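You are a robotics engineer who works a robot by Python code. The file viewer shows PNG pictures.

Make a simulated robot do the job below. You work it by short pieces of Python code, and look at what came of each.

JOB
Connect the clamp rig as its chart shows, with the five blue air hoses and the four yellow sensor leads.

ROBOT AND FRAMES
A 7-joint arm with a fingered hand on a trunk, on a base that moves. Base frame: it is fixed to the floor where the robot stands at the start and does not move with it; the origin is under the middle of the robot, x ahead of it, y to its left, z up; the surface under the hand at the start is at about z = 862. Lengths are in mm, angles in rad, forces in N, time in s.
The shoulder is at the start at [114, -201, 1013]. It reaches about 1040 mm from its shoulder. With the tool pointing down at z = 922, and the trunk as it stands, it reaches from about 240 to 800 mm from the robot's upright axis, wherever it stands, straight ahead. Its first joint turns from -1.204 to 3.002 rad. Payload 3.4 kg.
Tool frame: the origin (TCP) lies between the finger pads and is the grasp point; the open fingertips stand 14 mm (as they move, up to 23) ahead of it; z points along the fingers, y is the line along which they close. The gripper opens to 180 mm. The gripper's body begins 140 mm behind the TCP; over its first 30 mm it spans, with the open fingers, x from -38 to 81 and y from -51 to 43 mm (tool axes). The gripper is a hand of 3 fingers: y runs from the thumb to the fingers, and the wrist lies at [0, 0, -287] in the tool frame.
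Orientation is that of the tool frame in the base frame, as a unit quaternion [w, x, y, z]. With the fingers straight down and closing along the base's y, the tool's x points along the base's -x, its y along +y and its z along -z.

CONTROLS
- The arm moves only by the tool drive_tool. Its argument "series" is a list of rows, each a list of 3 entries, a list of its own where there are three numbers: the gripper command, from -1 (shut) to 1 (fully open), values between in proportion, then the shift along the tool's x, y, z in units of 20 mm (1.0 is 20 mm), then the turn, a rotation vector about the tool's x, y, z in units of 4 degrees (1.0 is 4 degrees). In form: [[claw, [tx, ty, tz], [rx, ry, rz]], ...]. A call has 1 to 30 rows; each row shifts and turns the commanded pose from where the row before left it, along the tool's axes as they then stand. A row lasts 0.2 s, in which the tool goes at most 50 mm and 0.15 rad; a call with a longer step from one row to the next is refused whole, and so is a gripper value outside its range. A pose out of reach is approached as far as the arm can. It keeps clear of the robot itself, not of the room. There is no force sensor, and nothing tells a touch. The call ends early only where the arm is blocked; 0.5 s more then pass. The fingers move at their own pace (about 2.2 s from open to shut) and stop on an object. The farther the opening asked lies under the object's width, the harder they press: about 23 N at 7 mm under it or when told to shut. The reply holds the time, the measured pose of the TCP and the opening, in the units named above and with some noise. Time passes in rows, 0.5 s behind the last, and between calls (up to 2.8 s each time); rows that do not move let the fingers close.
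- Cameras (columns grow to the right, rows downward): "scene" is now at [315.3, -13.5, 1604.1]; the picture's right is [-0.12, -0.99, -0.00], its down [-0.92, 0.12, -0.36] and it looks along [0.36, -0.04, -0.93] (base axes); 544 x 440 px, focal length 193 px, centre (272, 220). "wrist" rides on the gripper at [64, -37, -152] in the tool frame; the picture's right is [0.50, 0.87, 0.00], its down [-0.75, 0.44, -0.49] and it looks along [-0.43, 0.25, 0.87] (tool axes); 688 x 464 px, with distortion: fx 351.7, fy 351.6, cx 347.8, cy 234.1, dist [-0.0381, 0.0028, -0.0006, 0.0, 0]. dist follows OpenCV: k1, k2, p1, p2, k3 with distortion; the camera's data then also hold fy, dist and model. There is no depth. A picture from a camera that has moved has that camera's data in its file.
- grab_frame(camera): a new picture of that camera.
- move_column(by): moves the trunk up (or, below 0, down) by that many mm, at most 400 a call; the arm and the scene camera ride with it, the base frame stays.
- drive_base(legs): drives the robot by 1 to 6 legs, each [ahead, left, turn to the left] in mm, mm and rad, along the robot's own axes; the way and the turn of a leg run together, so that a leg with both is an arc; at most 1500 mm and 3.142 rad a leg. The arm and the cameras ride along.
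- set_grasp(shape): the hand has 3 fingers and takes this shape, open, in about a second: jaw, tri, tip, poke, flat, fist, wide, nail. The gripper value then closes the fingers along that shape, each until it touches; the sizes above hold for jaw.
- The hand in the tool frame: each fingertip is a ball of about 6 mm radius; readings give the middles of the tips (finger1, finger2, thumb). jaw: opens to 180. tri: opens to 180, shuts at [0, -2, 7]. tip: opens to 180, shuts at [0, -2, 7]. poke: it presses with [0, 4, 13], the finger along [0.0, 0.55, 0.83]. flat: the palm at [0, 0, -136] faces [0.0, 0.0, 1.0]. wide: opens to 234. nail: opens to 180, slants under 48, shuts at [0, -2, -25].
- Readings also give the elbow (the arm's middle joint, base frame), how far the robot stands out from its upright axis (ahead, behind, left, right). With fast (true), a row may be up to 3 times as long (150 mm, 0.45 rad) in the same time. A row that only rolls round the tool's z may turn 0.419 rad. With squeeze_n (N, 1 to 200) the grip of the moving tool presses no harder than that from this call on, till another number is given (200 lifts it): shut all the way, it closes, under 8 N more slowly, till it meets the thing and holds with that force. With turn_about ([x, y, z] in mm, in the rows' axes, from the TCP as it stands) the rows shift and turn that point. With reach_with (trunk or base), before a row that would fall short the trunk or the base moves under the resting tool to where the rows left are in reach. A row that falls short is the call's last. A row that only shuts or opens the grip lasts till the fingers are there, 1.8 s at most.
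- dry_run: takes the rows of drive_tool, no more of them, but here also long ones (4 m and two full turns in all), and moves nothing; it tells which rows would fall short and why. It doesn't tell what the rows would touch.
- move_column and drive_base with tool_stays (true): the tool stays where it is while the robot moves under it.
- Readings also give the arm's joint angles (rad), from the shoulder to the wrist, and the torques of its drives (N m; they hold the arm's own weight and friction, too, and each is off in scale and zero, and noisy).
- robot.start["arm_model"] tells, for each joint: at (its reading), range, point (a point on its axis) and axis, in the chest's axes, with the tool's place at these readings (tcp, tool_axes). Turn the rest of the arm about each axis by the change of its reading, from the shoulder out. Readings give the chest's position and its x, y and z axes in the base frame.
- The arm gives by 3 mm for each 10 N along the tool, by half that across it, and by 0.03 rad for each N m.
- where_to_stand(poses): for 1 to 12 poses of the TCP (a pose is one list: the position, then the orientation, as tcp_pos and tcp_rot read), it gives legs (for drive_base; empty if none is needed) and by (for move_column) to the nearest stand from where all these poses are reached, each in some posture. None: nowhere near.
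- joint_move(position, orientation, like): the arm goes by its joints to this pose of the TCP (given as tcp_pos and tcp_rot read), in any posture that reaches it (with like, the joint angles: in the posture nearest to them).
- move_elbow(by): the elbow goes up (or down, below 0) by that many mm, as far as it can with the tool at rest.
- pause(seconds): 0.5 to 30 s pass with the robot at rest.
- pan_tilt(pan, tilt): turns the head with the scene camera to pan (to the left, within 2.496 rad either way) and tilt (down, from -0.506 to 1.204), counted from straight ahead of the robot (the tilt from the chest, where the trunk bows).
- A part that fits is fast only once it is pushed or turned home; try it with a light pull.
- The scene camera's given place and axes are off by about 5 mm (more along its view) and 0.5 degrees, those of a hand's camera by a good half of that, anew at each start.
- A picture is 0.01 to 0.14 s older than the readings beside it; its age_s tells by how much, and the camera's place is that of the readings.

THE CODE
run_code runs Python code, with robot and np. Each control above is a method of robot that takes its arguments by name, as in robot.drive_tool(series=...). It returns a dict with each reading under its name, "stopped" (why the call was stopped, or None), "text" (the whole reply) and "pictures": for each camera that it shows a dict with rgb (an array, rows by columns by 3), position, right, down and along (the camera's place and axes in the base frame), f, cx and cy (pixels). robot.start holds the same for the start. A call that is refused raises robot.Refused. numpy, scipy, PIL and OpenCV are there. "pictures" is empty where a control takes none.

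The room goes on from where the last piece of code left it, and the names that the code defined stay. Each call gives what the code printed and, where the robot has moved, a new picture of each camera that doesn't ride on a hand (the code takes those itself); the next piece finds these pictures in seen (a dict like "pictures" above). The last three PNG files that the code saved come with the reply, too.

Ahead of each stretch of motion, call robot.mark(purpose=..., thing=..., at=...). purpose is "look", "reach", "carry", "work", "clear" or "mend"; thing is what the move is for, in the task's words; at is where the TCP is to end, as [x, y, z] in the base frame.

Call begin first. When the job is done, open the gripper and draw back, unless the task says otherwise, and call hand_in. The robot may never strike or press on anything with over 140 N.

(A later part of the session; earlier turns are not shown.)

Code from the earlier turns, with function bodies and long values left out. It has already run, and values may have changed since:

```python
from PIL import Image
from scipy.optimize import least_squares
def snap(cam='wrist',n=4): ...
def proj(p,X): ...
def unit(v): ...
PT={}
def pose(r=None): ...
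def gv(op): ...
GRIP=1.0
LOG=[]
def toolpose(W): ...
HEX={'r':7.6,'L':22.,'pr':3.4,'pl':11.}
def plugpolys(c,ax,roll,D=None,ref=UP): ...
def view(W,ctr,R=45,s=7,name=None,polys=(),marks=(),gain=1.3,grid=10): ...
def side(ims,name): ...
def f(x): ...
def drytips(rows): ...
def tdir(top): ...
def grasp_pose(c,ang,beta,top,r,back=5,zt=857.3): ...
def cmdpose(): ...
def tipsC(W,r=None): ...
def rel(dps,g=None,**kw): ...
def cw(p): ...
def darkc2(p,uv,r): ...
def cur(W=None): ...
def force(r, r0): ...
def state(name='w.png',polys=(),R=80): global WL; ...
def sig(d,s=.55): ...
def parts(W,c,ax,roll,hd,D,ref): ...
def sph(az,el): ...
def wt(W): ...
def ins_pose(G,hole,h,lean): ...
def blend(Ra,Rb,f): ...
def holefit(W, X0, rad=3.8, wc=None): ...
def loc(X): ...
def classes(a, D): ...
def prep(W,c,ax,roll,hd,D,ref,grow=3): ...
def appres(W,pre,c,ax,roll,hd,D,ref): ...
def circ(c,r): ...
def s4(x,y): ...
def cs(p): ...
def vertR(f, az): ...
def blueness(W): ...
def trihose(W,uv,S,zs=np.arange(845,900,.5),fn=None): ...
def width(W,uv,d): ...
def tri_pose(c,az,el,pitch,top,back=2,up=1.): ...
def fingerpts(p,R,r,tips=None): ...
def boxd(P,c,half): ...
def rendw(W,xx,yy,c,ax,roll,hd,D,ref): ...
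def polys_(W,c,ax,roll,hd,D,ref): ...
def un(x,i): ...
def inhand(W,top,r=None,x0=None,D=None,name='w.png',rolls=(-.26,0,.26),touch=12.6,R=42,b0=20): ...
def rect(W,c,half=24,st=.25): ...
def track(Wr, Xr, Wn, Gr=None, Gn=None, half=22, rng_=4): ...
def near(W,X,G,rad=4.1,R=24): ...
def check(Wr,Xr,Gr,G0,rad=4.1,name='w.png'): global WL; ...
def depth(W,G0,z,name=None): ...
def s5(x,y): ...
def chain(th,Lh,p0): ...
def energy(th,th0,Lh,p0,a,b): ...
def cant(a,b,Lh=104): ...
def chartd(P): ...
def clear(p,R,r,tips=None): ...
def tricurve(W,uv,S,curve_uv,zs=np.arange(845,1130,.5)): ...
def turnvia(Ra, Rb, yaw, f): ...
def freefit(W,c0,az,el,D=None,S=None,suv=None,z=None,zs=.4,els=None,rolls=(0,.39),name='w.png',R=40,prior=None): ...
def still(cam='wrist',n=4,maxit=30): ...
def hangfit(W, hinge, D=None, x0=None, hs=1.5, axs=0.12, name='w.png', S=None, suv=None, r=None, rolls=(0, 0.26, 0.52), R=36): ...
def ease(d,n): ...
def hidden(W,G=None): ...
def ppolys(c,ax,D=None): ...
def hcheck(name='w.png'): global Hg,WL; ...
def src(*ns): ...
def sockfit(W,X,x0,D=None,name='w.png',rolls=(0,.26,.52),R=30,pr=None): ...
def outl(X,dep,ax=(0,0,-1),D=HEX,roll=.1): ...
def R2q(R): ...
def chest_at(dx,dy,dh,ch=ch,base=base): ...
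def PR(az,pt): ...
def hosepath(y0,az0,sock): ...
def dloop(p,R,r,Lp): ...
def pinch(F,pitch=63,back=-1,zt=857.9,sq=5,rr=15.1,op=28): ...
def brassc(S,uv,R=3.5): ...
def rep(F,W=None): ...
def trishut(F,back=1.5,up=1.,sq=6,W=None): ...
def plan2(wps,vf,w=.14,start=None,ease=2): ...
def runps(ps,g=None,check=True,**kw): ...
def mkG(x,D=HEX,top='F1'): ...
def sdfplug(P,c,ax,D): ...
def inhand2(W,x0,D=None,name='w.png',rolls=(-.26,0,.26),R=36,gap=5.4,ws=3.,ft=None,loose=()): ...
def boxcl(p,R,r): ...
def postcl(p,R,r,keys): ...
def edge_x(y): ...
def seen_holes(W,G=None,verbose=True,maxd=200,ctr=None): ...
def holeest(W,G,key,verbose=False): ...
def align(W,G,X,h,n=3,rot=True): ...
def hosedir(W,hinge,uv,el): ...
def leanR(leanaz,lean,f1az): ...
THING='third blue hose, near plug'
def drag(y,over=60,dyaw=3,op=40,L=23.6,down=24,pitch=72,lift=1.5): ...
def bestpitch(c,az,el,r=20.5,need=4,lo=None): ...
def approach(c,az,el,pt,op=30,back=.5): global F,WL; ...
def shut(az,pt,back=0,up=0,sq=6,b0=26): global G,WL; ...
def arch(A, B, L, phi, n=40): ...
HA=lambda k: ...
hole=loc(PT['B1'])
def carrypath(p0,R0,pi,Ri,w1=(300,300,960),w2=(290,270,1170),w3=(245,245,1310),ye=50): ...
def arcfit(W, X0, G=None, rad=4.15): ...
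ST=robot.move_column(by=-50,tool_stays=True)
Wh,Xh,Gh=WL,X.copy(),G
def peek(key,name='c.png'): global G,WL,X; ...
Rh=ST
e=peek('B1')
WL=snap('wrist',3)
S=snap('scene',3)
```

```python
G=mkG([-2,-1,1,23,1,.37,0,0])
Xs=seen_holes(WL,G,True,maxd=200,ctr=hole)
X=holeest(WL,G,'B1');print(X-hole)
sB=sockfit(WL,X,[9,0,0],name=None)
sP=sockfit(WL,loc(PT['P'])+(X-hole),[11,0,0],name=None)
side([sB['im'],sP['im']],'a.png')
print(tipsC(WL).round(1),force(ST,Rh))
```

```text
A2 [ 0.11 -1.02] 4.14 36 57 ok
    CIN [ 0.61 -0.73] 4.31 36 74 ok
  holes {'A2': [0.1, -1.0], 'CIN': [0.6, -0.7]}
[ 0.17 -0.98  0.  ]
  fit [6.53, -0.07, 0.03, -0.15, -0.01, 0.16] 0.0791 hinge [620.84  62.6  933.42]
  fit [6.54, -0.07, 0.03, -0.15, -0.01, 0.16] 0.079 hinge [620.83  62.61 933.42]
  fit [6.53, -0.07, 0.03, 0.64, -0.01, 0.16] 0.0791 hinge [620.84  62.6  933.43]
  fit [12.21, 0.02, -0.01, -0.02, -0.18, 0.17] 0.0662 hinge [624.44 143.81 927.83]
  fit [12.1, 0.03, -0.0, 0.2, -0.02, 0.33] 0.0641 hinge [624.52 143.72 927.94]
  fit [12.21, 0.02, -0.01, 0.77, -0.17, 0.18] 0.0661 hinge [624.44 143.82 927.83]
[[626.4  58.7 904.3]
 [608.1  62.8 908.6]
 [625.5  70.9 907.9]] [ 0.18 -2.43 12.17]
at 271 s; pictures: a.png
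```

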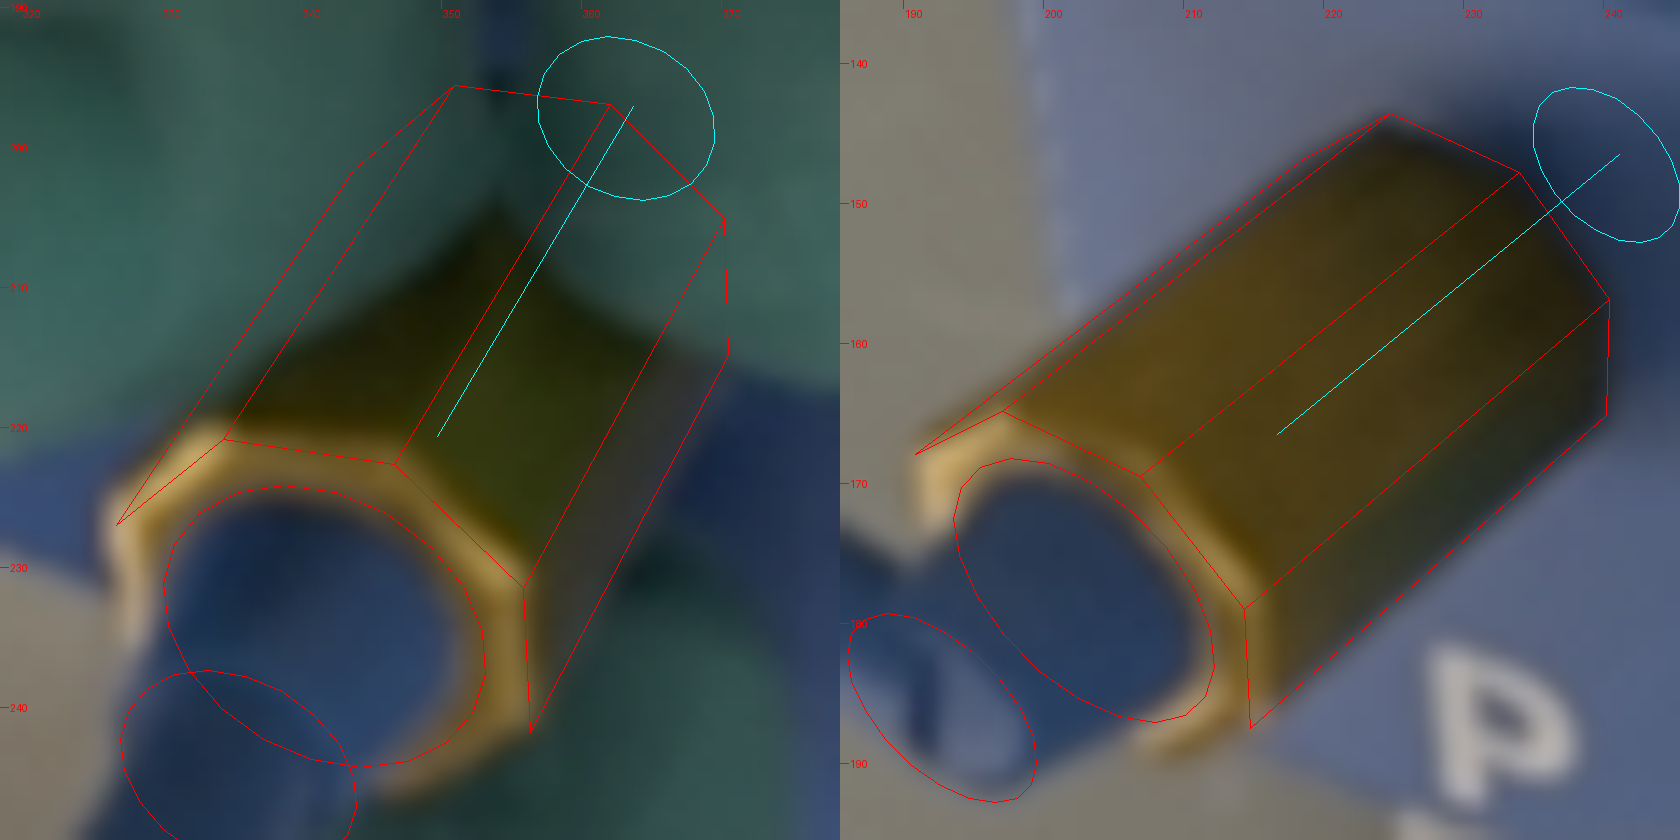

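```python
for l in LOG[-6:]: print(l['time_s'],l['tcp_pos'],l['opening'],l['fingertips'],l['joint torques'])
WL=snap('wrist',8);S=snap('scene',8)
a,Ra=toolpose(WL);print(a,cw(WL)['position'])
ims=[]
for x0 in (-3,-8,-14):
    g=inhand2(WL,[x0,0,0,23,0,.37,0,0],name=None,rolls=(0,),ws=.0001);print('  world tip',a+Ra@g['tip'],'ax',Ra@g['ax'],'rear',a+Ra@(g['c']-g['ax']*HEX['L']/2))
g2=inhand2(WL,[-14,0,0,23,0,.37,0,0],name=None,rolls=(0,));print('  world tip',a+Ra@g2['tip'],'ax',Ra@g2['ax'])
side([g['im'],g2['im']],'a.png')
view(cs(S),hole+[0,0,20],30,14,'b.png',marks=[tuple(proj(cs(S),hole+[0,0,z])) for z in (0,23.6,35)]+[tuple(proj(cs(S),loc(PT['A1'])+[0,0,z]))+('yellow',) for z in (0,23.6)],gain=1.4)
```

```text
249.5 [251.7, 338.4, 814.9] 13.6 [[10.9, 6.9, 7.5], [-10.4, 7.2, 6.5], [0.2, -11.2, 6.7]] [7.97, -0.57, 5.71, 2.7, 0.8, 0.25, -0.09]
259.8 [470.1, 59.2, 1118.9] 11.6 [[10.9, 7.7, 5.1], [-10.5, 7.9, 7.7], [-0.4, -8.7, 7.2]] [9.72, 23.32, 9.7, -1.96, 1.04, 0.38, -0.13]
262.6 [622.4, 67.5, 949.1] 12.7 [[9.3, 4.4, 6.6], [-10.5, 7.9, 7.7], [0.7, -9.0, 6.9]] [21.54, 9.18, 3.38, -7.41, 0.74, 0.55, -0.08]
268.3 [623.9, 62.2, 931.5] 11.9 [[9.3, 5.3, 6.3], [-12.1, 6.9, 7.3], [-0.3, -9.3, 6.4]] [19.45, 12.54, 3.77, -6.55, 0.75, 0.46, -0.09]
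269.5 [622.5, 62.2, 925.8] 11.6 [[9.3, 5.3, 6.3], [-12.1, 6.9, 7.3], [-0.3, -9.3, 6.4]] [17.68, 12.45, 4.37, -6.71, 0.77, 0.18, -0.16]
270.8 [623.4, 63.4, 913.3] 12.0 [[6.2, 3.0, 5.3], [-12.7, 6.4, 6.9], [-0.1, -8.1, 6.3]] [12.95, 9.98, 2.49, -3.96, 0.02, -0.4, -0.13]
[623.56  61.71 911.88] [ 731.31   22.92 1039.01]
  fit [-2.99, -3.47, 3.28, 17.21, 4.76, 0.5, -0.24, 0.16] 0.079 [[5.6, 0.2, 4.4], [4.5, 2.8, 1.7], [13.0, 7.6, 11.8]] tip [-2.37  6.18 26.42]
  world tip [612.78  65.99 887.24] ax [-0.13  0.05 -0.99] rear [617.23  64.12 922.2 ]
  fit [-0.8, -5.0, 4.12, 17.73, 4.21, 0.54, -0.34, 0.23] 0.0796 [[7.3, -1.1, 5.5], [2.4, 0.4, -0.4], [14.7, 6.3, 12.9]] tip [-3.31  6.6  28.92]
  world tip [611.21  66.78 885.19] ax [-0.11  0.05 -0.99] rear [615.2   64.97 920.2 ]
  fit [-0.26, -5.37, 4.33, 18.04, 3.91, 0.55, -0.34, 0.23] 0.0795 [[7.8, -1.3, 5.7], [1.9, -0.2, -0.9], [15.2, 6.1, 13.1]] tip [-3.41  6.68 29.55]
  world tip [610.93  66.96 884.63] ax [-0.11  0.05 -0.99] rear [614.67  65.2  919.68]
  fit [-4.78, -1.48, 1.87, 20.29, 1.87, 0.53, -0.11, 0.05] 0.0837 [[3.1, 2.3, 2.9], [6.9, 3.7, 3.8], [10.6, 9.7, 10.3]] tip [ 0.96  5.14 24.16]
  world tip [616.65  64.97 888.38] ax [-0.05  0.04 -1.  ]
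at 271 s; pictures: a.png, b.png
```

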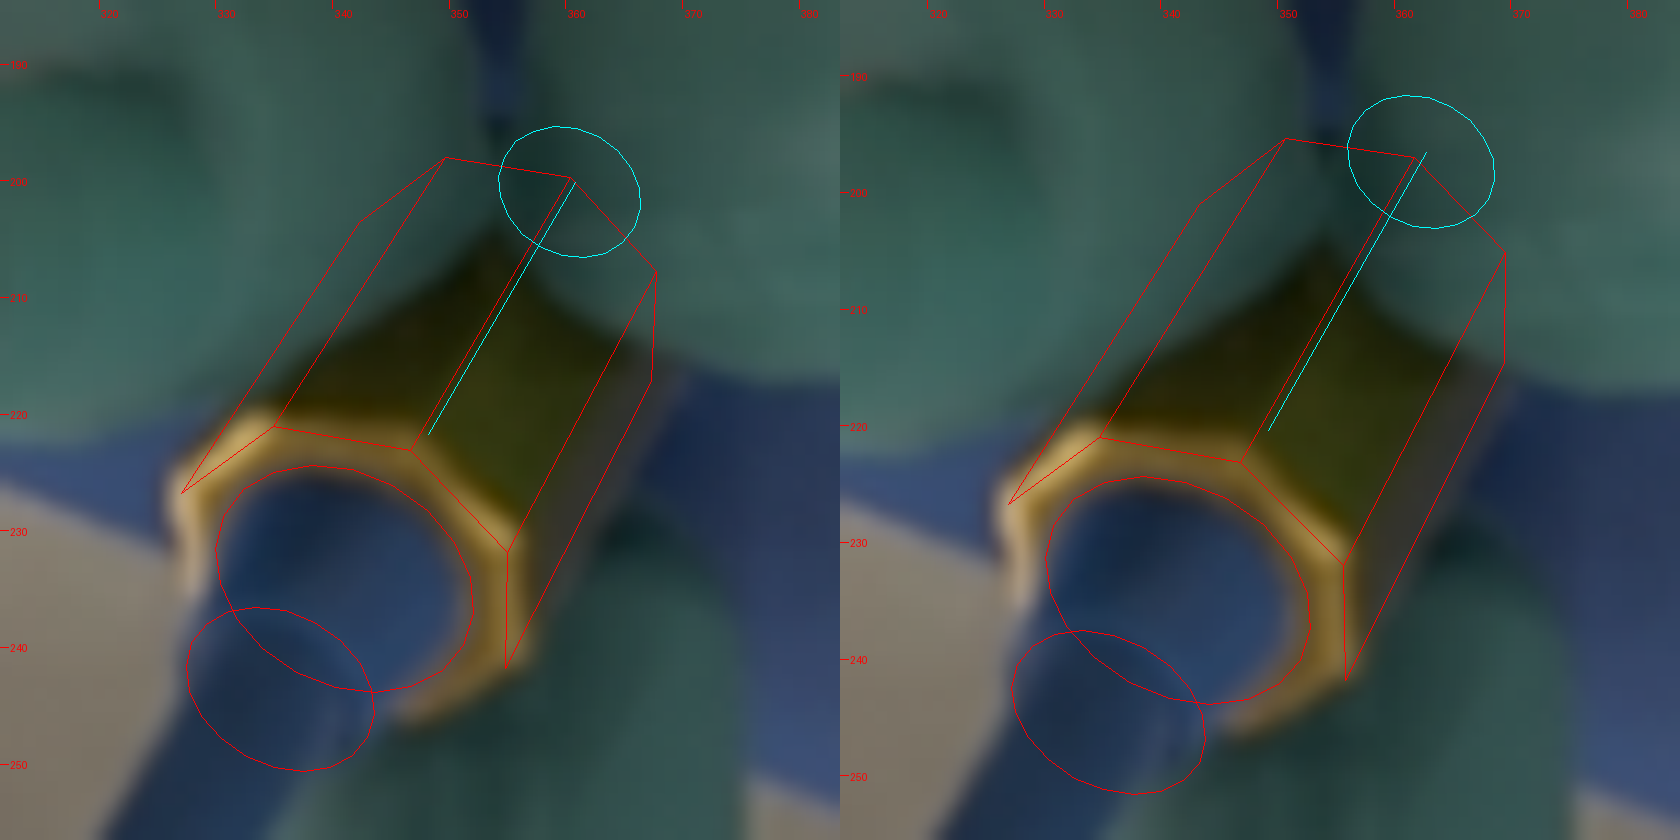

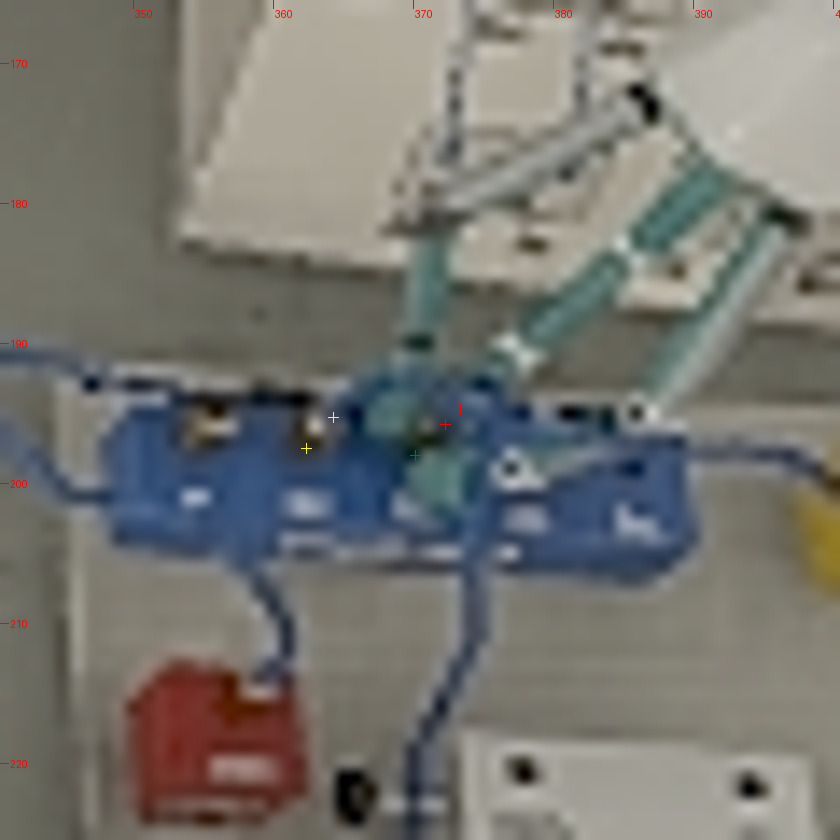

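```python
robot.mark(purpose='mend',thing=THING,at=(pose()[0]+[0,0,16]).tolist())
rel([[0,0,2.2],[0,0,2.6]])
WL=snap('wrist',4);print(force(ST,Rh),toolpose(WL)[0],tipsC(WL).round(1))
G=mkG([-2,-1,1,23,1,.37,0,0]);X=holeest(WL,G,'B1')
sB=sockfit(WL,X,[8,0,0],name=None,rolls=(-.15,))
side([sB['im'],view(cw(WL),(352,225),60,7,None,gain=1.5)],'a.png')
```

```text
t 271.8 tcp [623.3, 63.3, 913.6] open 12.2 tips [[8.5, 3.0, 5.1], [-13.3, 7.9, 7.5], [-0.1, -8.1, 6.3]] 
  q [-0.956, 2.194, 0.049, 0.805, -0.347, 1.545, -1.707] tq [17.15, 11.24, 3.54, -6.47, 0.38, -0.04, -0.14] elbow [363.6, 98.4, 1282.8] stop None
[-0.44  0.34  3.74] [623.49  61.68 912.24] [[628.4  57.8 904. ]
 [606.7  61.9 908.3]
 [625.5  70.9 908.2]]
  holes {'A2': [-0.0, -1.1], 'CIN': [0.4, -0.8]}
  fit [9.49, -0.0, 0.03, -0.23, -0.04, 0.09] 0.0807 hinge [617.94  62.59 930.56]
at 272 s; pictures: scene, a.png
```

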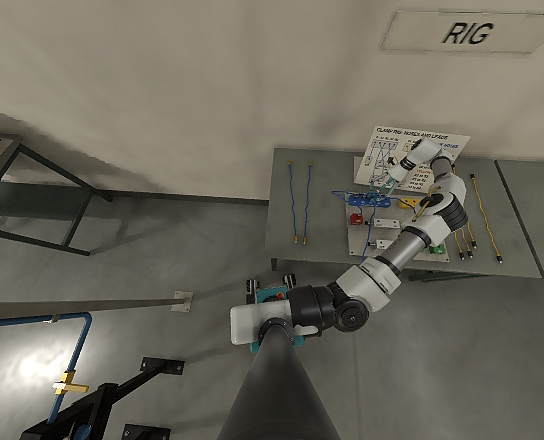

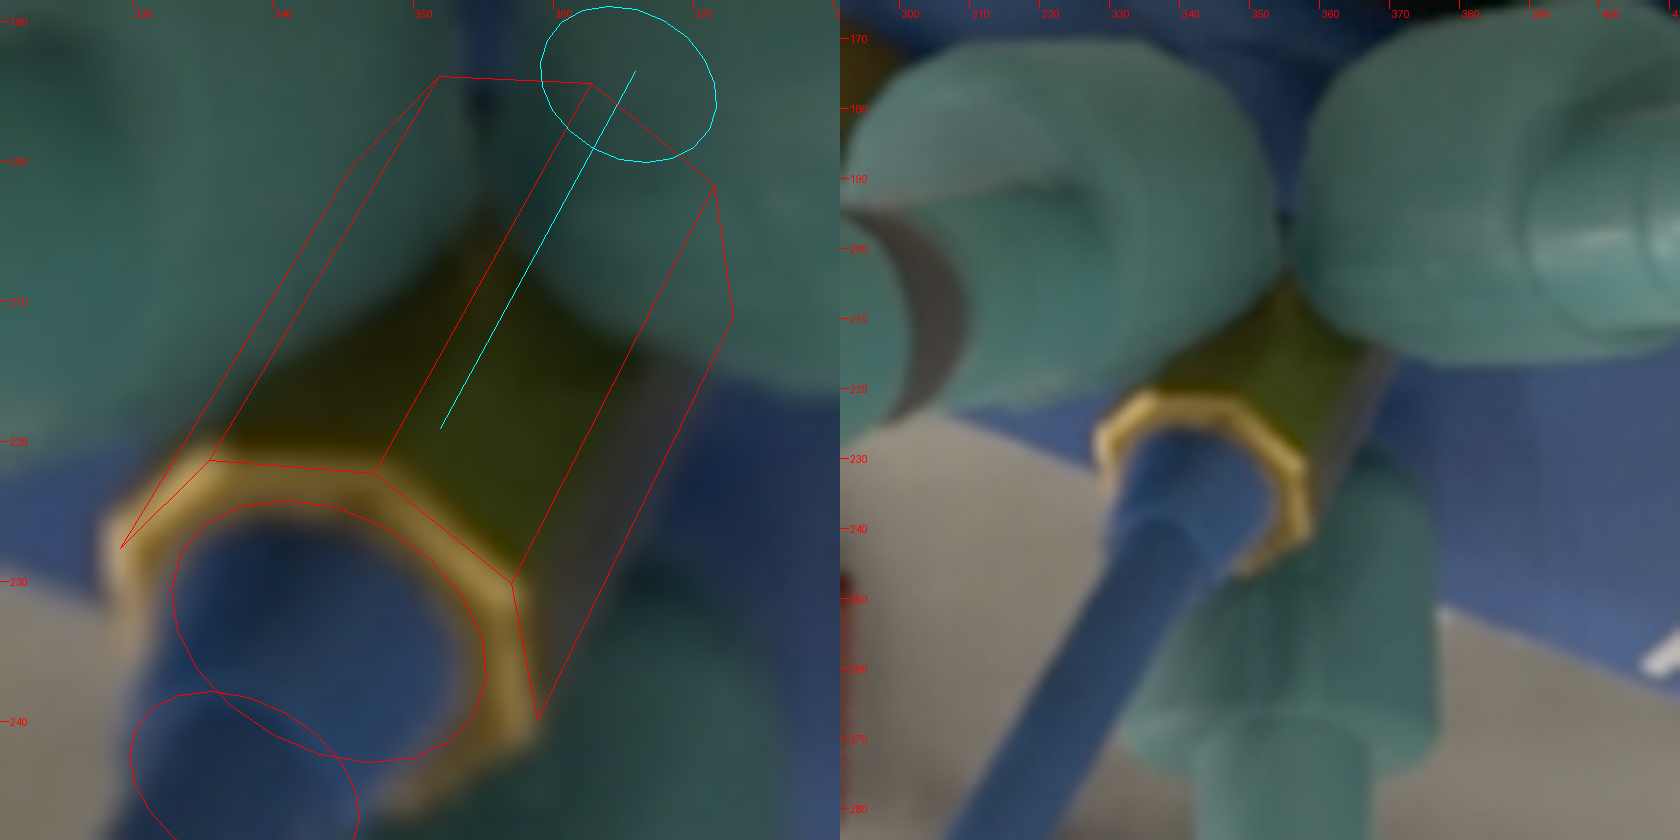

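```python
p,R=pose();a,Ra=toolpose(WL)
ft=tipsC(WL);print(ft.mean(0),X)
# centre of fingers onto plug axis at z=917
tgt=np.array([X[0],X[1],917.0])-Ra@np.array([0,0,6.8]);print(tgt,a,tgt-a)
for r_ in (15,17): print(r_,postcl(tgt,Ra,r_,['A1']),boxcl(tgt,Ra,r_),boxcl(a,Ra,r_))
d=tgt-a-[0,0,-1.0]
rel([[0,0,1.0],d*0.1,d*0.45,d*0.35],g=gv(22))
WL=snap('wrist',4);print(force(ST,Rh),toolpose(WL)[0],tipsC(WL).round(1))
X=holeest(WL,G,'B1')
sB=sockfit(WL,X,[9,0,0],name=None,rolls=(-.2,0))
side([sB['im'],view(cw(WL),(352,225),60,7,None,gain=1.5)],'a.png')
```

```text
[620.21  63.55 906.85] [617.92  63.59 896.71]
[619.49  61.3  923.21] [623.49  61.68 912.24] [-4.   -0.38 10.98]
15 {'A1': 11.2} 14.9 3.5
17 {'A1': 10.1} 13.9 2.7
t 274.1 tcp [617.3, 62.7, 922.1] open 22.4 tips [[13.8, 7.3, 6.0], [-15.4, 8.7, 7.1], [-0.1, -15.8, 6.3]] 
  q [-0.909, 2.187, 0.037, 0.834, -0.37, 1.546, -1.693] tq [19.65, 12.41, 4.13, -6.92, 0.79, 0.7, -0.17] elbow [357.0, 96.1, 1291.3] stop None
[ 0.42  0.14 -1.34] [619.9   62.29 920.68] [[627.4  53.1 908.8]
 [601.1  62.4 917.7]
 [625.2  78.3 918.4]]
  holes {'CIN': [3.0, 0.5]}
  fit [5.36, -0.05, 0.06, -0.36, -0.5, -0.45] 0.0885 hinge [622.44  62.08 934.58]
  fit [4.7, -0.06, 0.07, -0.17, -0.45, -0.47] 0.0911 hinge [623.05  61.85 935.19]
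at 274 s; pictures: scene, a.png
```

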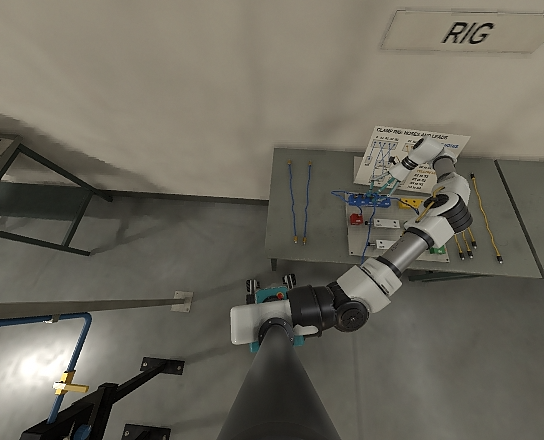

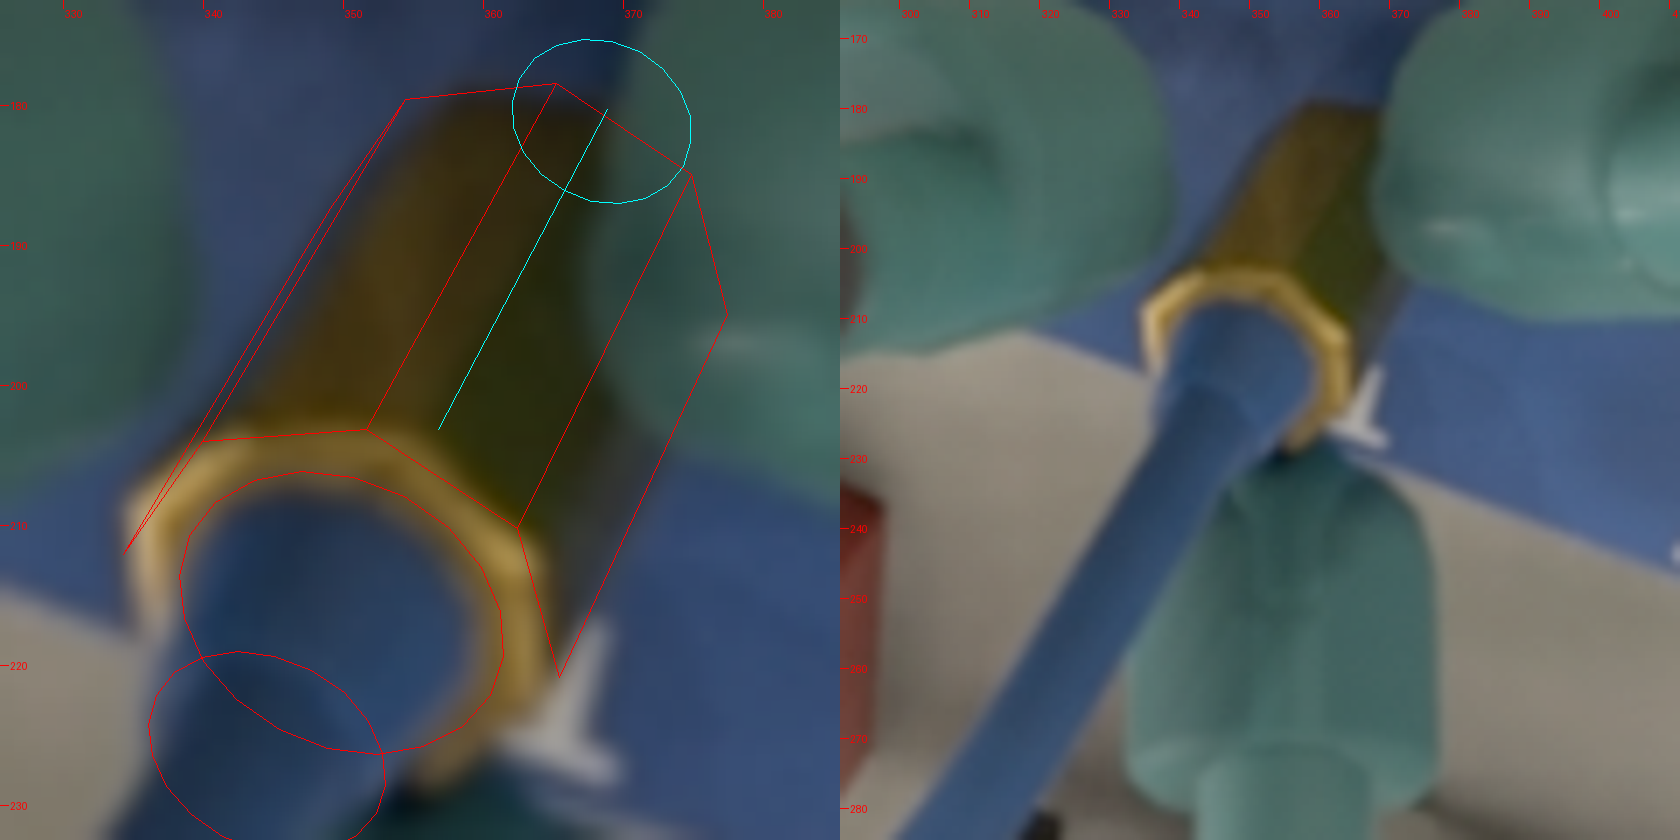

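```python
WL=snap('wrist',6)
Hs=seen_holes(WL,None,True,maxd=200,ctr=hole)
X=track(Wh,Xh,WL,Gh,G);print(X-hole)
def freesock(W,X,x0,D=None,R=30,rolls=(0,.26,.52),sx=3.):
    D=D or HEX;Wc=cw(W);ref=np.array([1.,0,0])
    def un(x):
        ax=unit([x[1],x[2],-1]);tip=np.array(X)+[x[4],x[5],0]+ax*x[0]-np.array([ax[0],ax[1],0])*x[0]/2
        return tip-ax*(D['L']/2+D['pl']),ax,x[3],-ax,D,ref
    def f(x,pre):
        e=appres(Wc,pre,*un(x));e=e/np.sqrt(1+(e/1.2)**2)**.5;return np.r_[e,x[4:6]/sx*2.5,x[1:3]*3]
    best=None
    for ro in (rolls if D['n']<=8 else (0,)):
        x=np.r_[x0[:3],ro,0,0]
        for k in range(3):
            pre=prep(Wc,*un(x));sol=least_squares(f,x,args=(pre,),x_scale=[1,.05,.05,.1,1,1],max_nfev=12);x=sol.x
        sc=sol.cost/len(sol.fun);c,ax=un(x)[:2];print('  fit',x.round(2).tolist(),round(sc,4))
        if best is None or sc<best[0]: best=(sc,x)
    x=best[1];c,ax=un(x)[:2];return dict(x=x,c=c,ax=ax,im=view(Wc,c,R,420/R,None,polys=polys_(Wc,*un(x))))
sB=sockfit(WL,X,[9,0,0],name=None,rolls=(-.2,))
sP=sockfit(WL,loc(PT['P'])+(X-hole),[11,0,0],name=None,rolls=(0.2,))
side([sB['im'],sP['im']],'a.png')
view(cw(WL),(320,200),140,4,'b.png',polys=[(circ(loc(PT[k])+(X-hole),4.1),'yellow') for k in('P','A1','B1','A2','B2')],gain=1.5)
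```

```text
CIN [2.67 0.44] 4.01 36 68 ok
[1.71 1.66 0.  ]
  fit [6.85, -0.05, 0.08, -0.36, -0.5, -0.72] 0.0904 hinge [621.22  62.58 933.06]
  fit [13.16, 0.05, 0.0, -0.55, -0.92, -0.51] 0.063 hinge [624.41 145.4  926.86]
at 274 s; pictures: a.png, b.png
```

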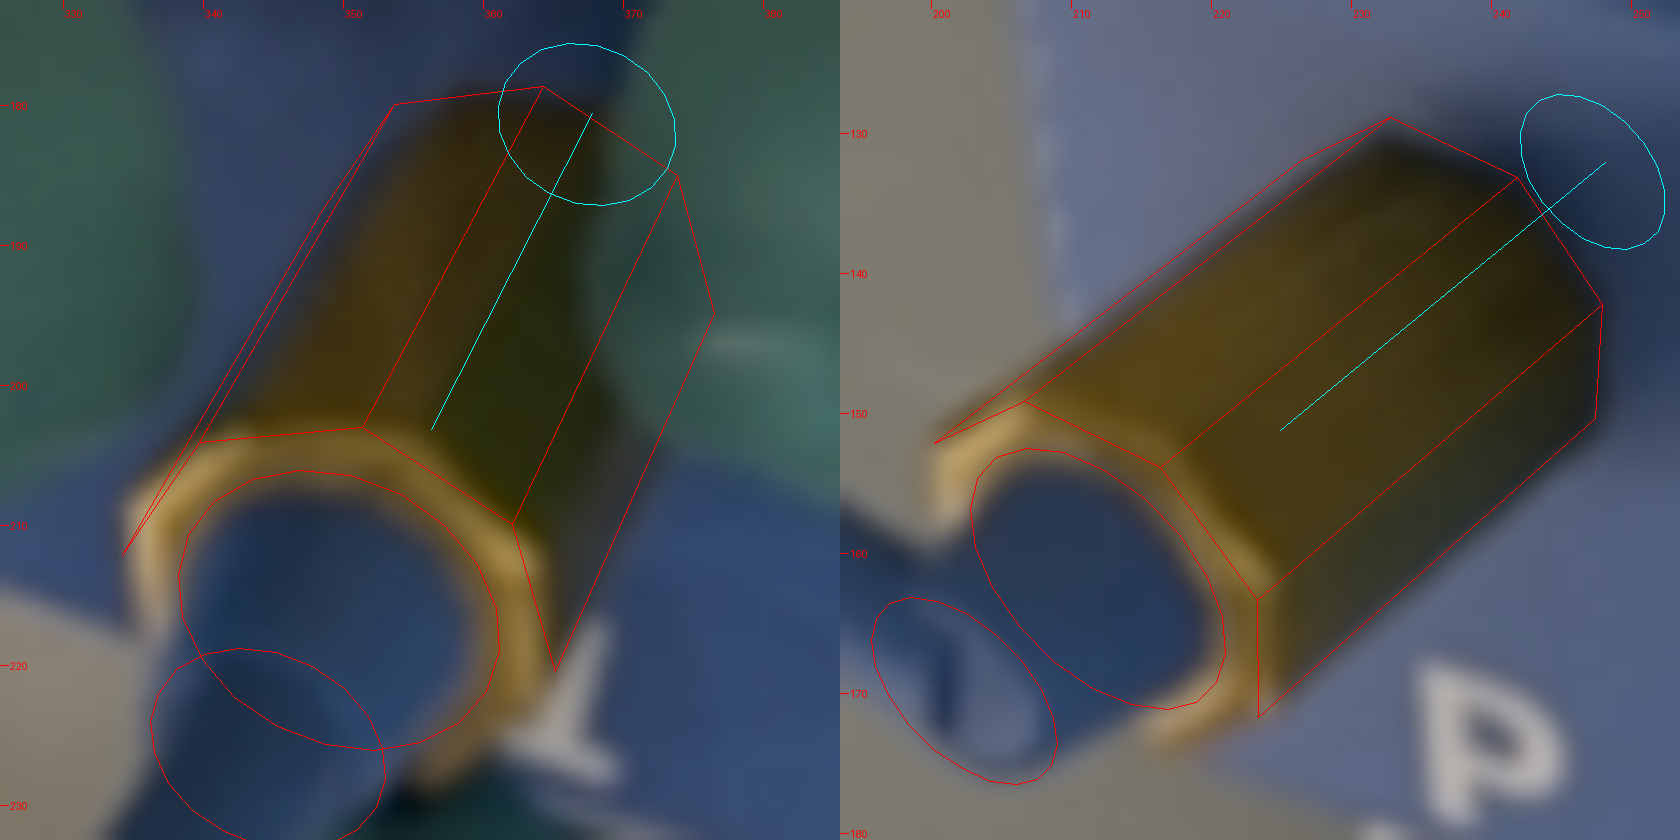

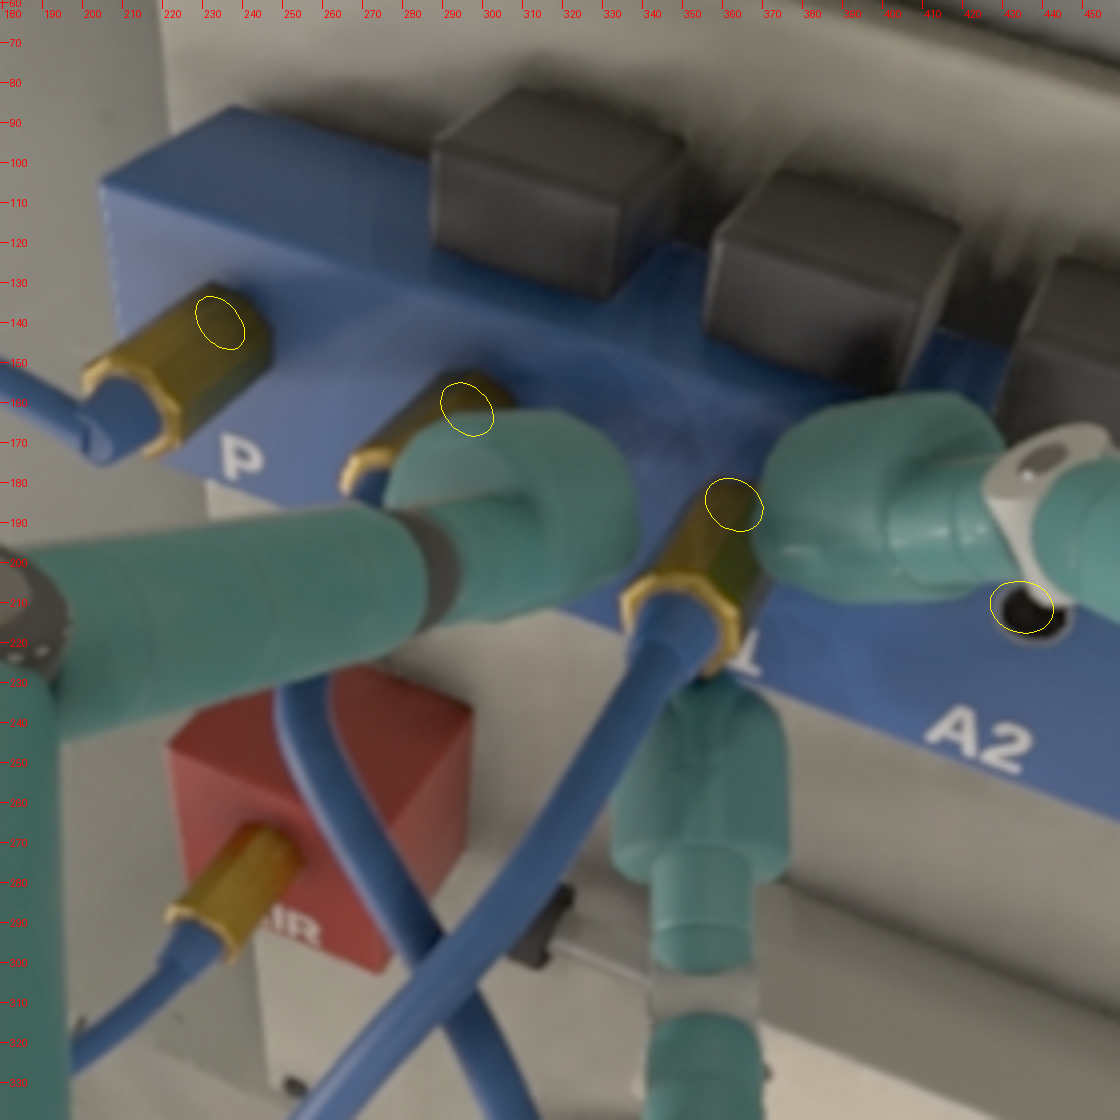

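```python
robot.mark(purpose='work',thing=THING,at=(pose()[0]+[0,0,-2]).tolist())
rel([[0,-0.5,3.5],[0,0,0],[0,0,0]],g=[GRIP,-1,-1],squeeze_n=17)
Rh2=ST
WL=snap('wrist',3);print(force(ST,Rh),toolpose(WL)[0],tipsC(WL).round(1))
G=inhand(WL,'F1',name=None,x0=[6,0,0,23,1,.5,0,0]);a,Ra=toolpose(WL);print(a+Ra@G['tip'],Ra@G['ax'])
side([G['im'],view(cw(WL),(352,225),60,7,None,gain=1.5)],'a.png')
```

```text
t 275.9 tcp [619.7, 62.8, 926.3] open 12.0 tips [[11.2, 5.5, 7.3], [-8.9, 5.3, 8.4], [0.3, -10.8, 6.7]] 
  q [-0.901, 2.187, 0.033, 0.834, -0.374, 1.552, -1.691] tq [20.48, 14.24, 4.71, -6.7, 1.15, 0.74, -0.1] elbow [359.0, 97.7, 1292.9] stop None
[-0.33 -0.89 -2.28] [619.54  62.35 924.58] [[625.2  56.1 912.8]
 [607.6  63.7 918.9]
 [623.   73.9 920.7]]
  fit [5.41, 0.1, 0.79, 22.88, 0.0, 0.45, -0.01, 0.02] 0.0671 [10.81 10.45 11.16] tip [10.28  6.35 34.06]
centre [ 2.37  1.79 12.42] axis [0.34 0.19 0.92] tip [10.28  6.35 34.06]
[617.9   64.69 888.55] [-0.    0.02 -1.  ]
at 276 s; pictures: scene, a.png
```

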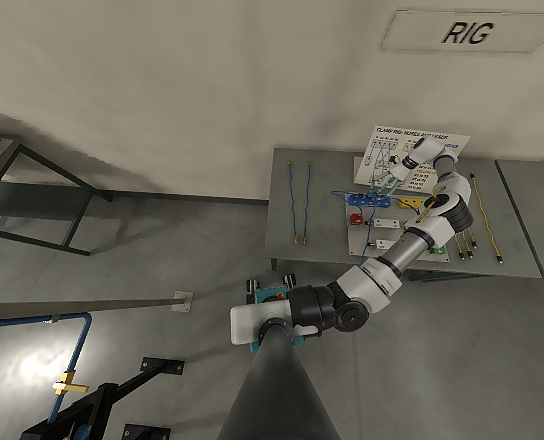

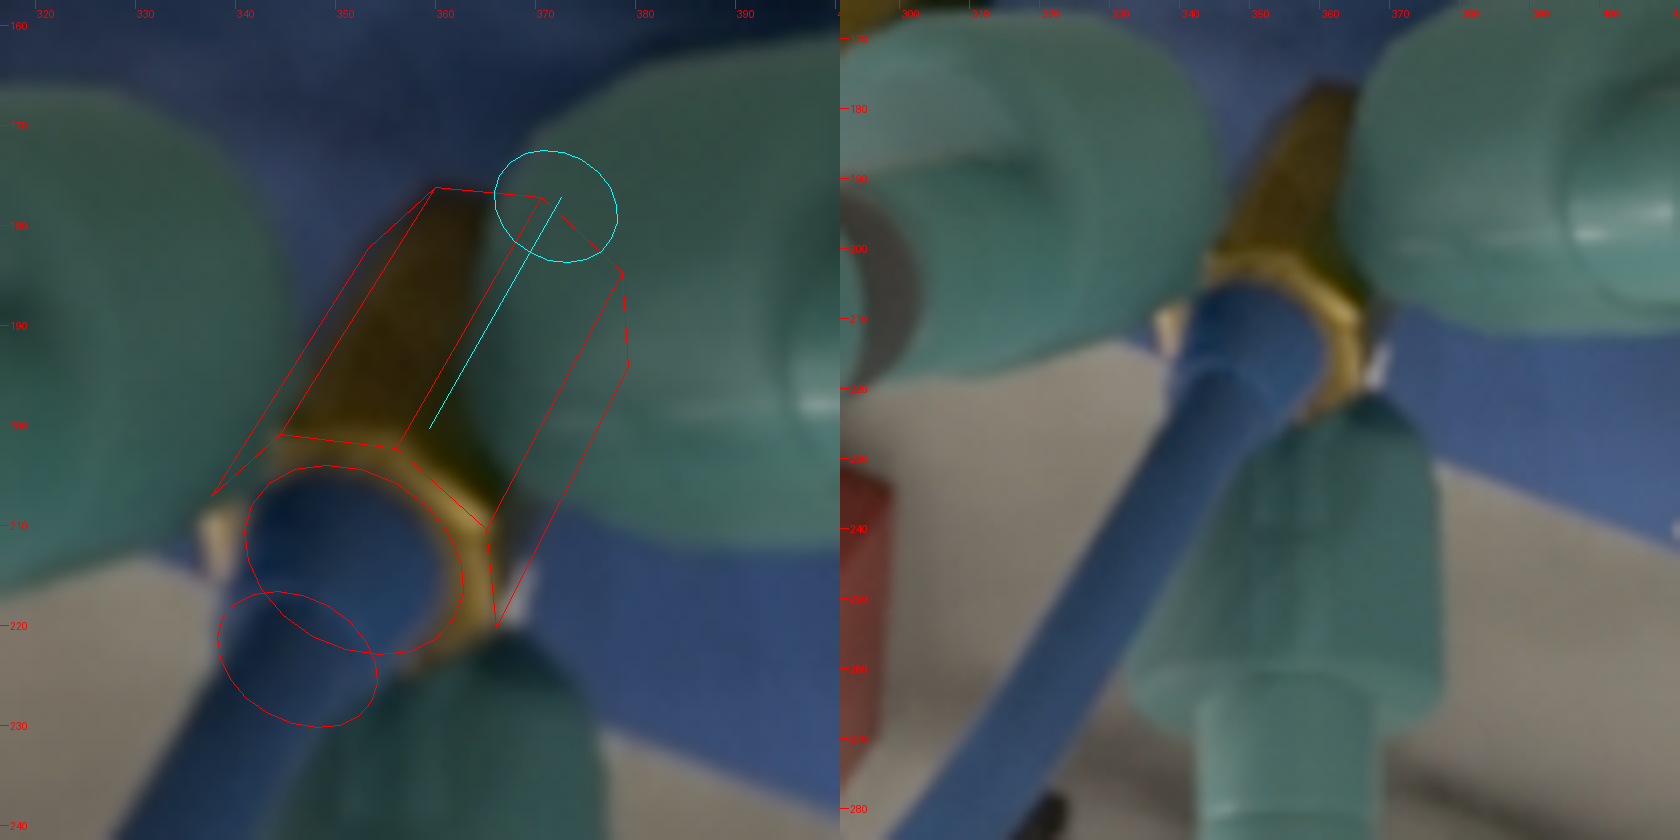

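```python
rel(ease([0,0,-15],4))
WL=snap('wrist',3);print(force(ST,Rh),toolpose(WL)[0],tipsC(WL).round(1))
G=inhand(WL,'F1',name=None,x0=G['x']);a,Ra=toolpose(WL);print(a+Ra@G['tip'],Ra@G['ax'])
side([G['im'],view(cw(WL),(300,200),120,3.5,None,gain=1.5)],'a.png')
```

```text
t 277.0 tcp [620.4, 62.7, 919.0] open 13.8 tips [[7.8, 5.7, 4.2], [-10.6, 4.4, 7.4], [-0.2, -11.1, 6.2]] 
  q [-0.932, 2.189, 0.044, 0.817, -0.358, 1.545, -1.703] tq [13.2, 11.16, 2.87, -4.04, 0.07, -0.34, -0.17] elbow [360.9, 97.0, 1284.6] stop None
[-0.09 -2.74 11.54] [621.24  62.02 917.47] [[624.6  55.7 909.7]
 [608.4  64.4 913.4]
 [624.5  73.9 914.3]]
  fit [4.4, 0.02, 0.84, 22.12, 0.95, 0.55, -0.06, 0.1] 0.0746 [10.48 10.11 11.45] tip [ 7.46  6.05 31.75]
centre [-0.    1.3   9.99] axis [0.32 0.2  0.93] tip [ 7.46  6.05 31.75]
[617.95  64.82 884.58] [-0.02  0.02 -1.  ]
at 277 s; pictures: scene, a.png
```

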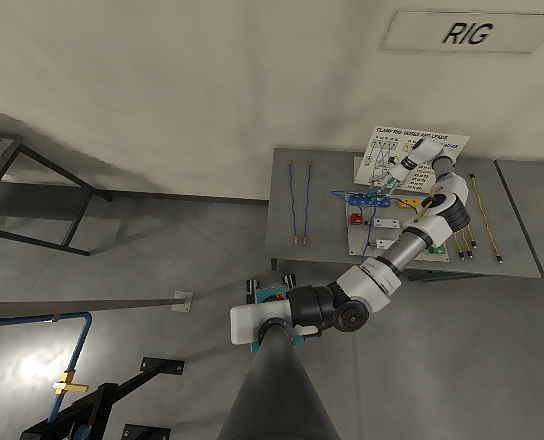

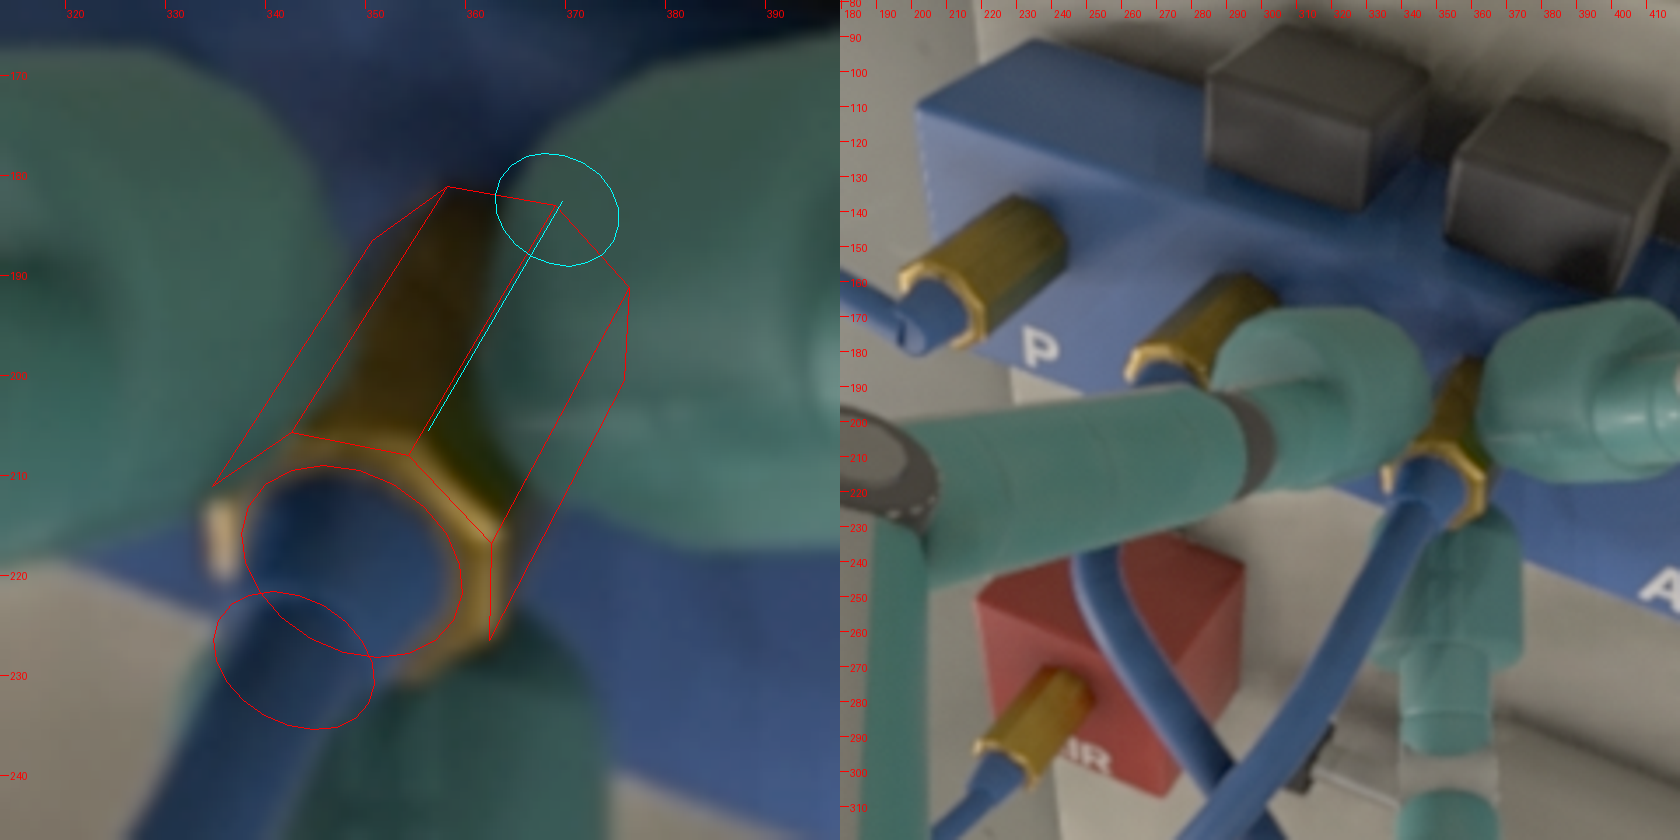

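```python
rel([[0,0,-1.5],[0,0,-1.5]])
W1=snap('wrist',3);G=inhand(W1,'F1',name=None,x0=G['x']);a,Ra=toolpose(W1);print(force(ST,Rh),a,a+Ra@G['tip']);t1=a+Ra@G['tip']
rel(ease([0,0,14],3))
WL=snap('wrist',3);G=inhand(WL,'F1',name=None,x0=G['x']);a,Ra=toolpose(WL);print(force(ST,Rh),force(ST,Rh2),a,a+Ra@G['tip'])
side([view(cw(W1),(300,200),120,3.5,None,gain=1.5),view(cw(WL),(300,200),120,3.5,None,gain=1.5)],'a.png')
```

```text
t 278.0 tcp [621.5, 62.6, 917.0] open 14.3 tips [[7.3, 5.8, 5.0], [-11.7, 5.2, 6.7], [0.3, -9.8, 5.9]] 
  q [-0.942, 2.19, 0.045, 0.812, -0.354, 1.543, -1.707] tq [11.32, 9.5, 2.03, -2.88, -0.06, -0.52, -0.16] elbow [358.2, 97.2, 1288.1] stop None
  fit [2.98, -0.74, 0.73, 21.95, 1.12, 0.45, -0.04, 0.11] 0.0756 [10.53 10.3  10.72] tip [ 5.98  6.09 30.68]
centre [-1.39  1.3   8.89] axis [0.31 0.2  0.93] tip [ 5.98  6.09 30.68]
[ 0.34 -3.8  15.6 ] [620.11  62.   918.07] [615.83  64.91 886.65]
t 278.9 tcp [620.9, 61.2, 919.2] open 13.8 tips [[7.9, 6.2, 4.3], [-12.5, 5.8, 8.3], [0.3, -9.8, 5.9]] 
  q [-0.904, 2.185, 0.037, 0.841, -0.375, 1.539, -1.691] tq [22.9, 13.55, 5.22, -7.61, 1.39, 2.04, -0.09] elbow [358.5, 95.2, 1290.2] stop None
  fit [5.53, -0.81, 0.69, 22.39, -2.17, 0.38, 0.06, -0.02] 0.0678 [11.55 11.28 11.02] tip [ 7.69  5.51 33.32]
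centre [-0.5   1.81 11.61] axis [0.35 0.16 0.92] tip [ 7.69  5.51 33.32]
[ 2.46 -0.35 -9.16] [ 2.78  0.54 -6.87] [620.96  61.1  917.28] [617.66  64.74 882.99]
at 279 s; pictures: scene, a.png
```

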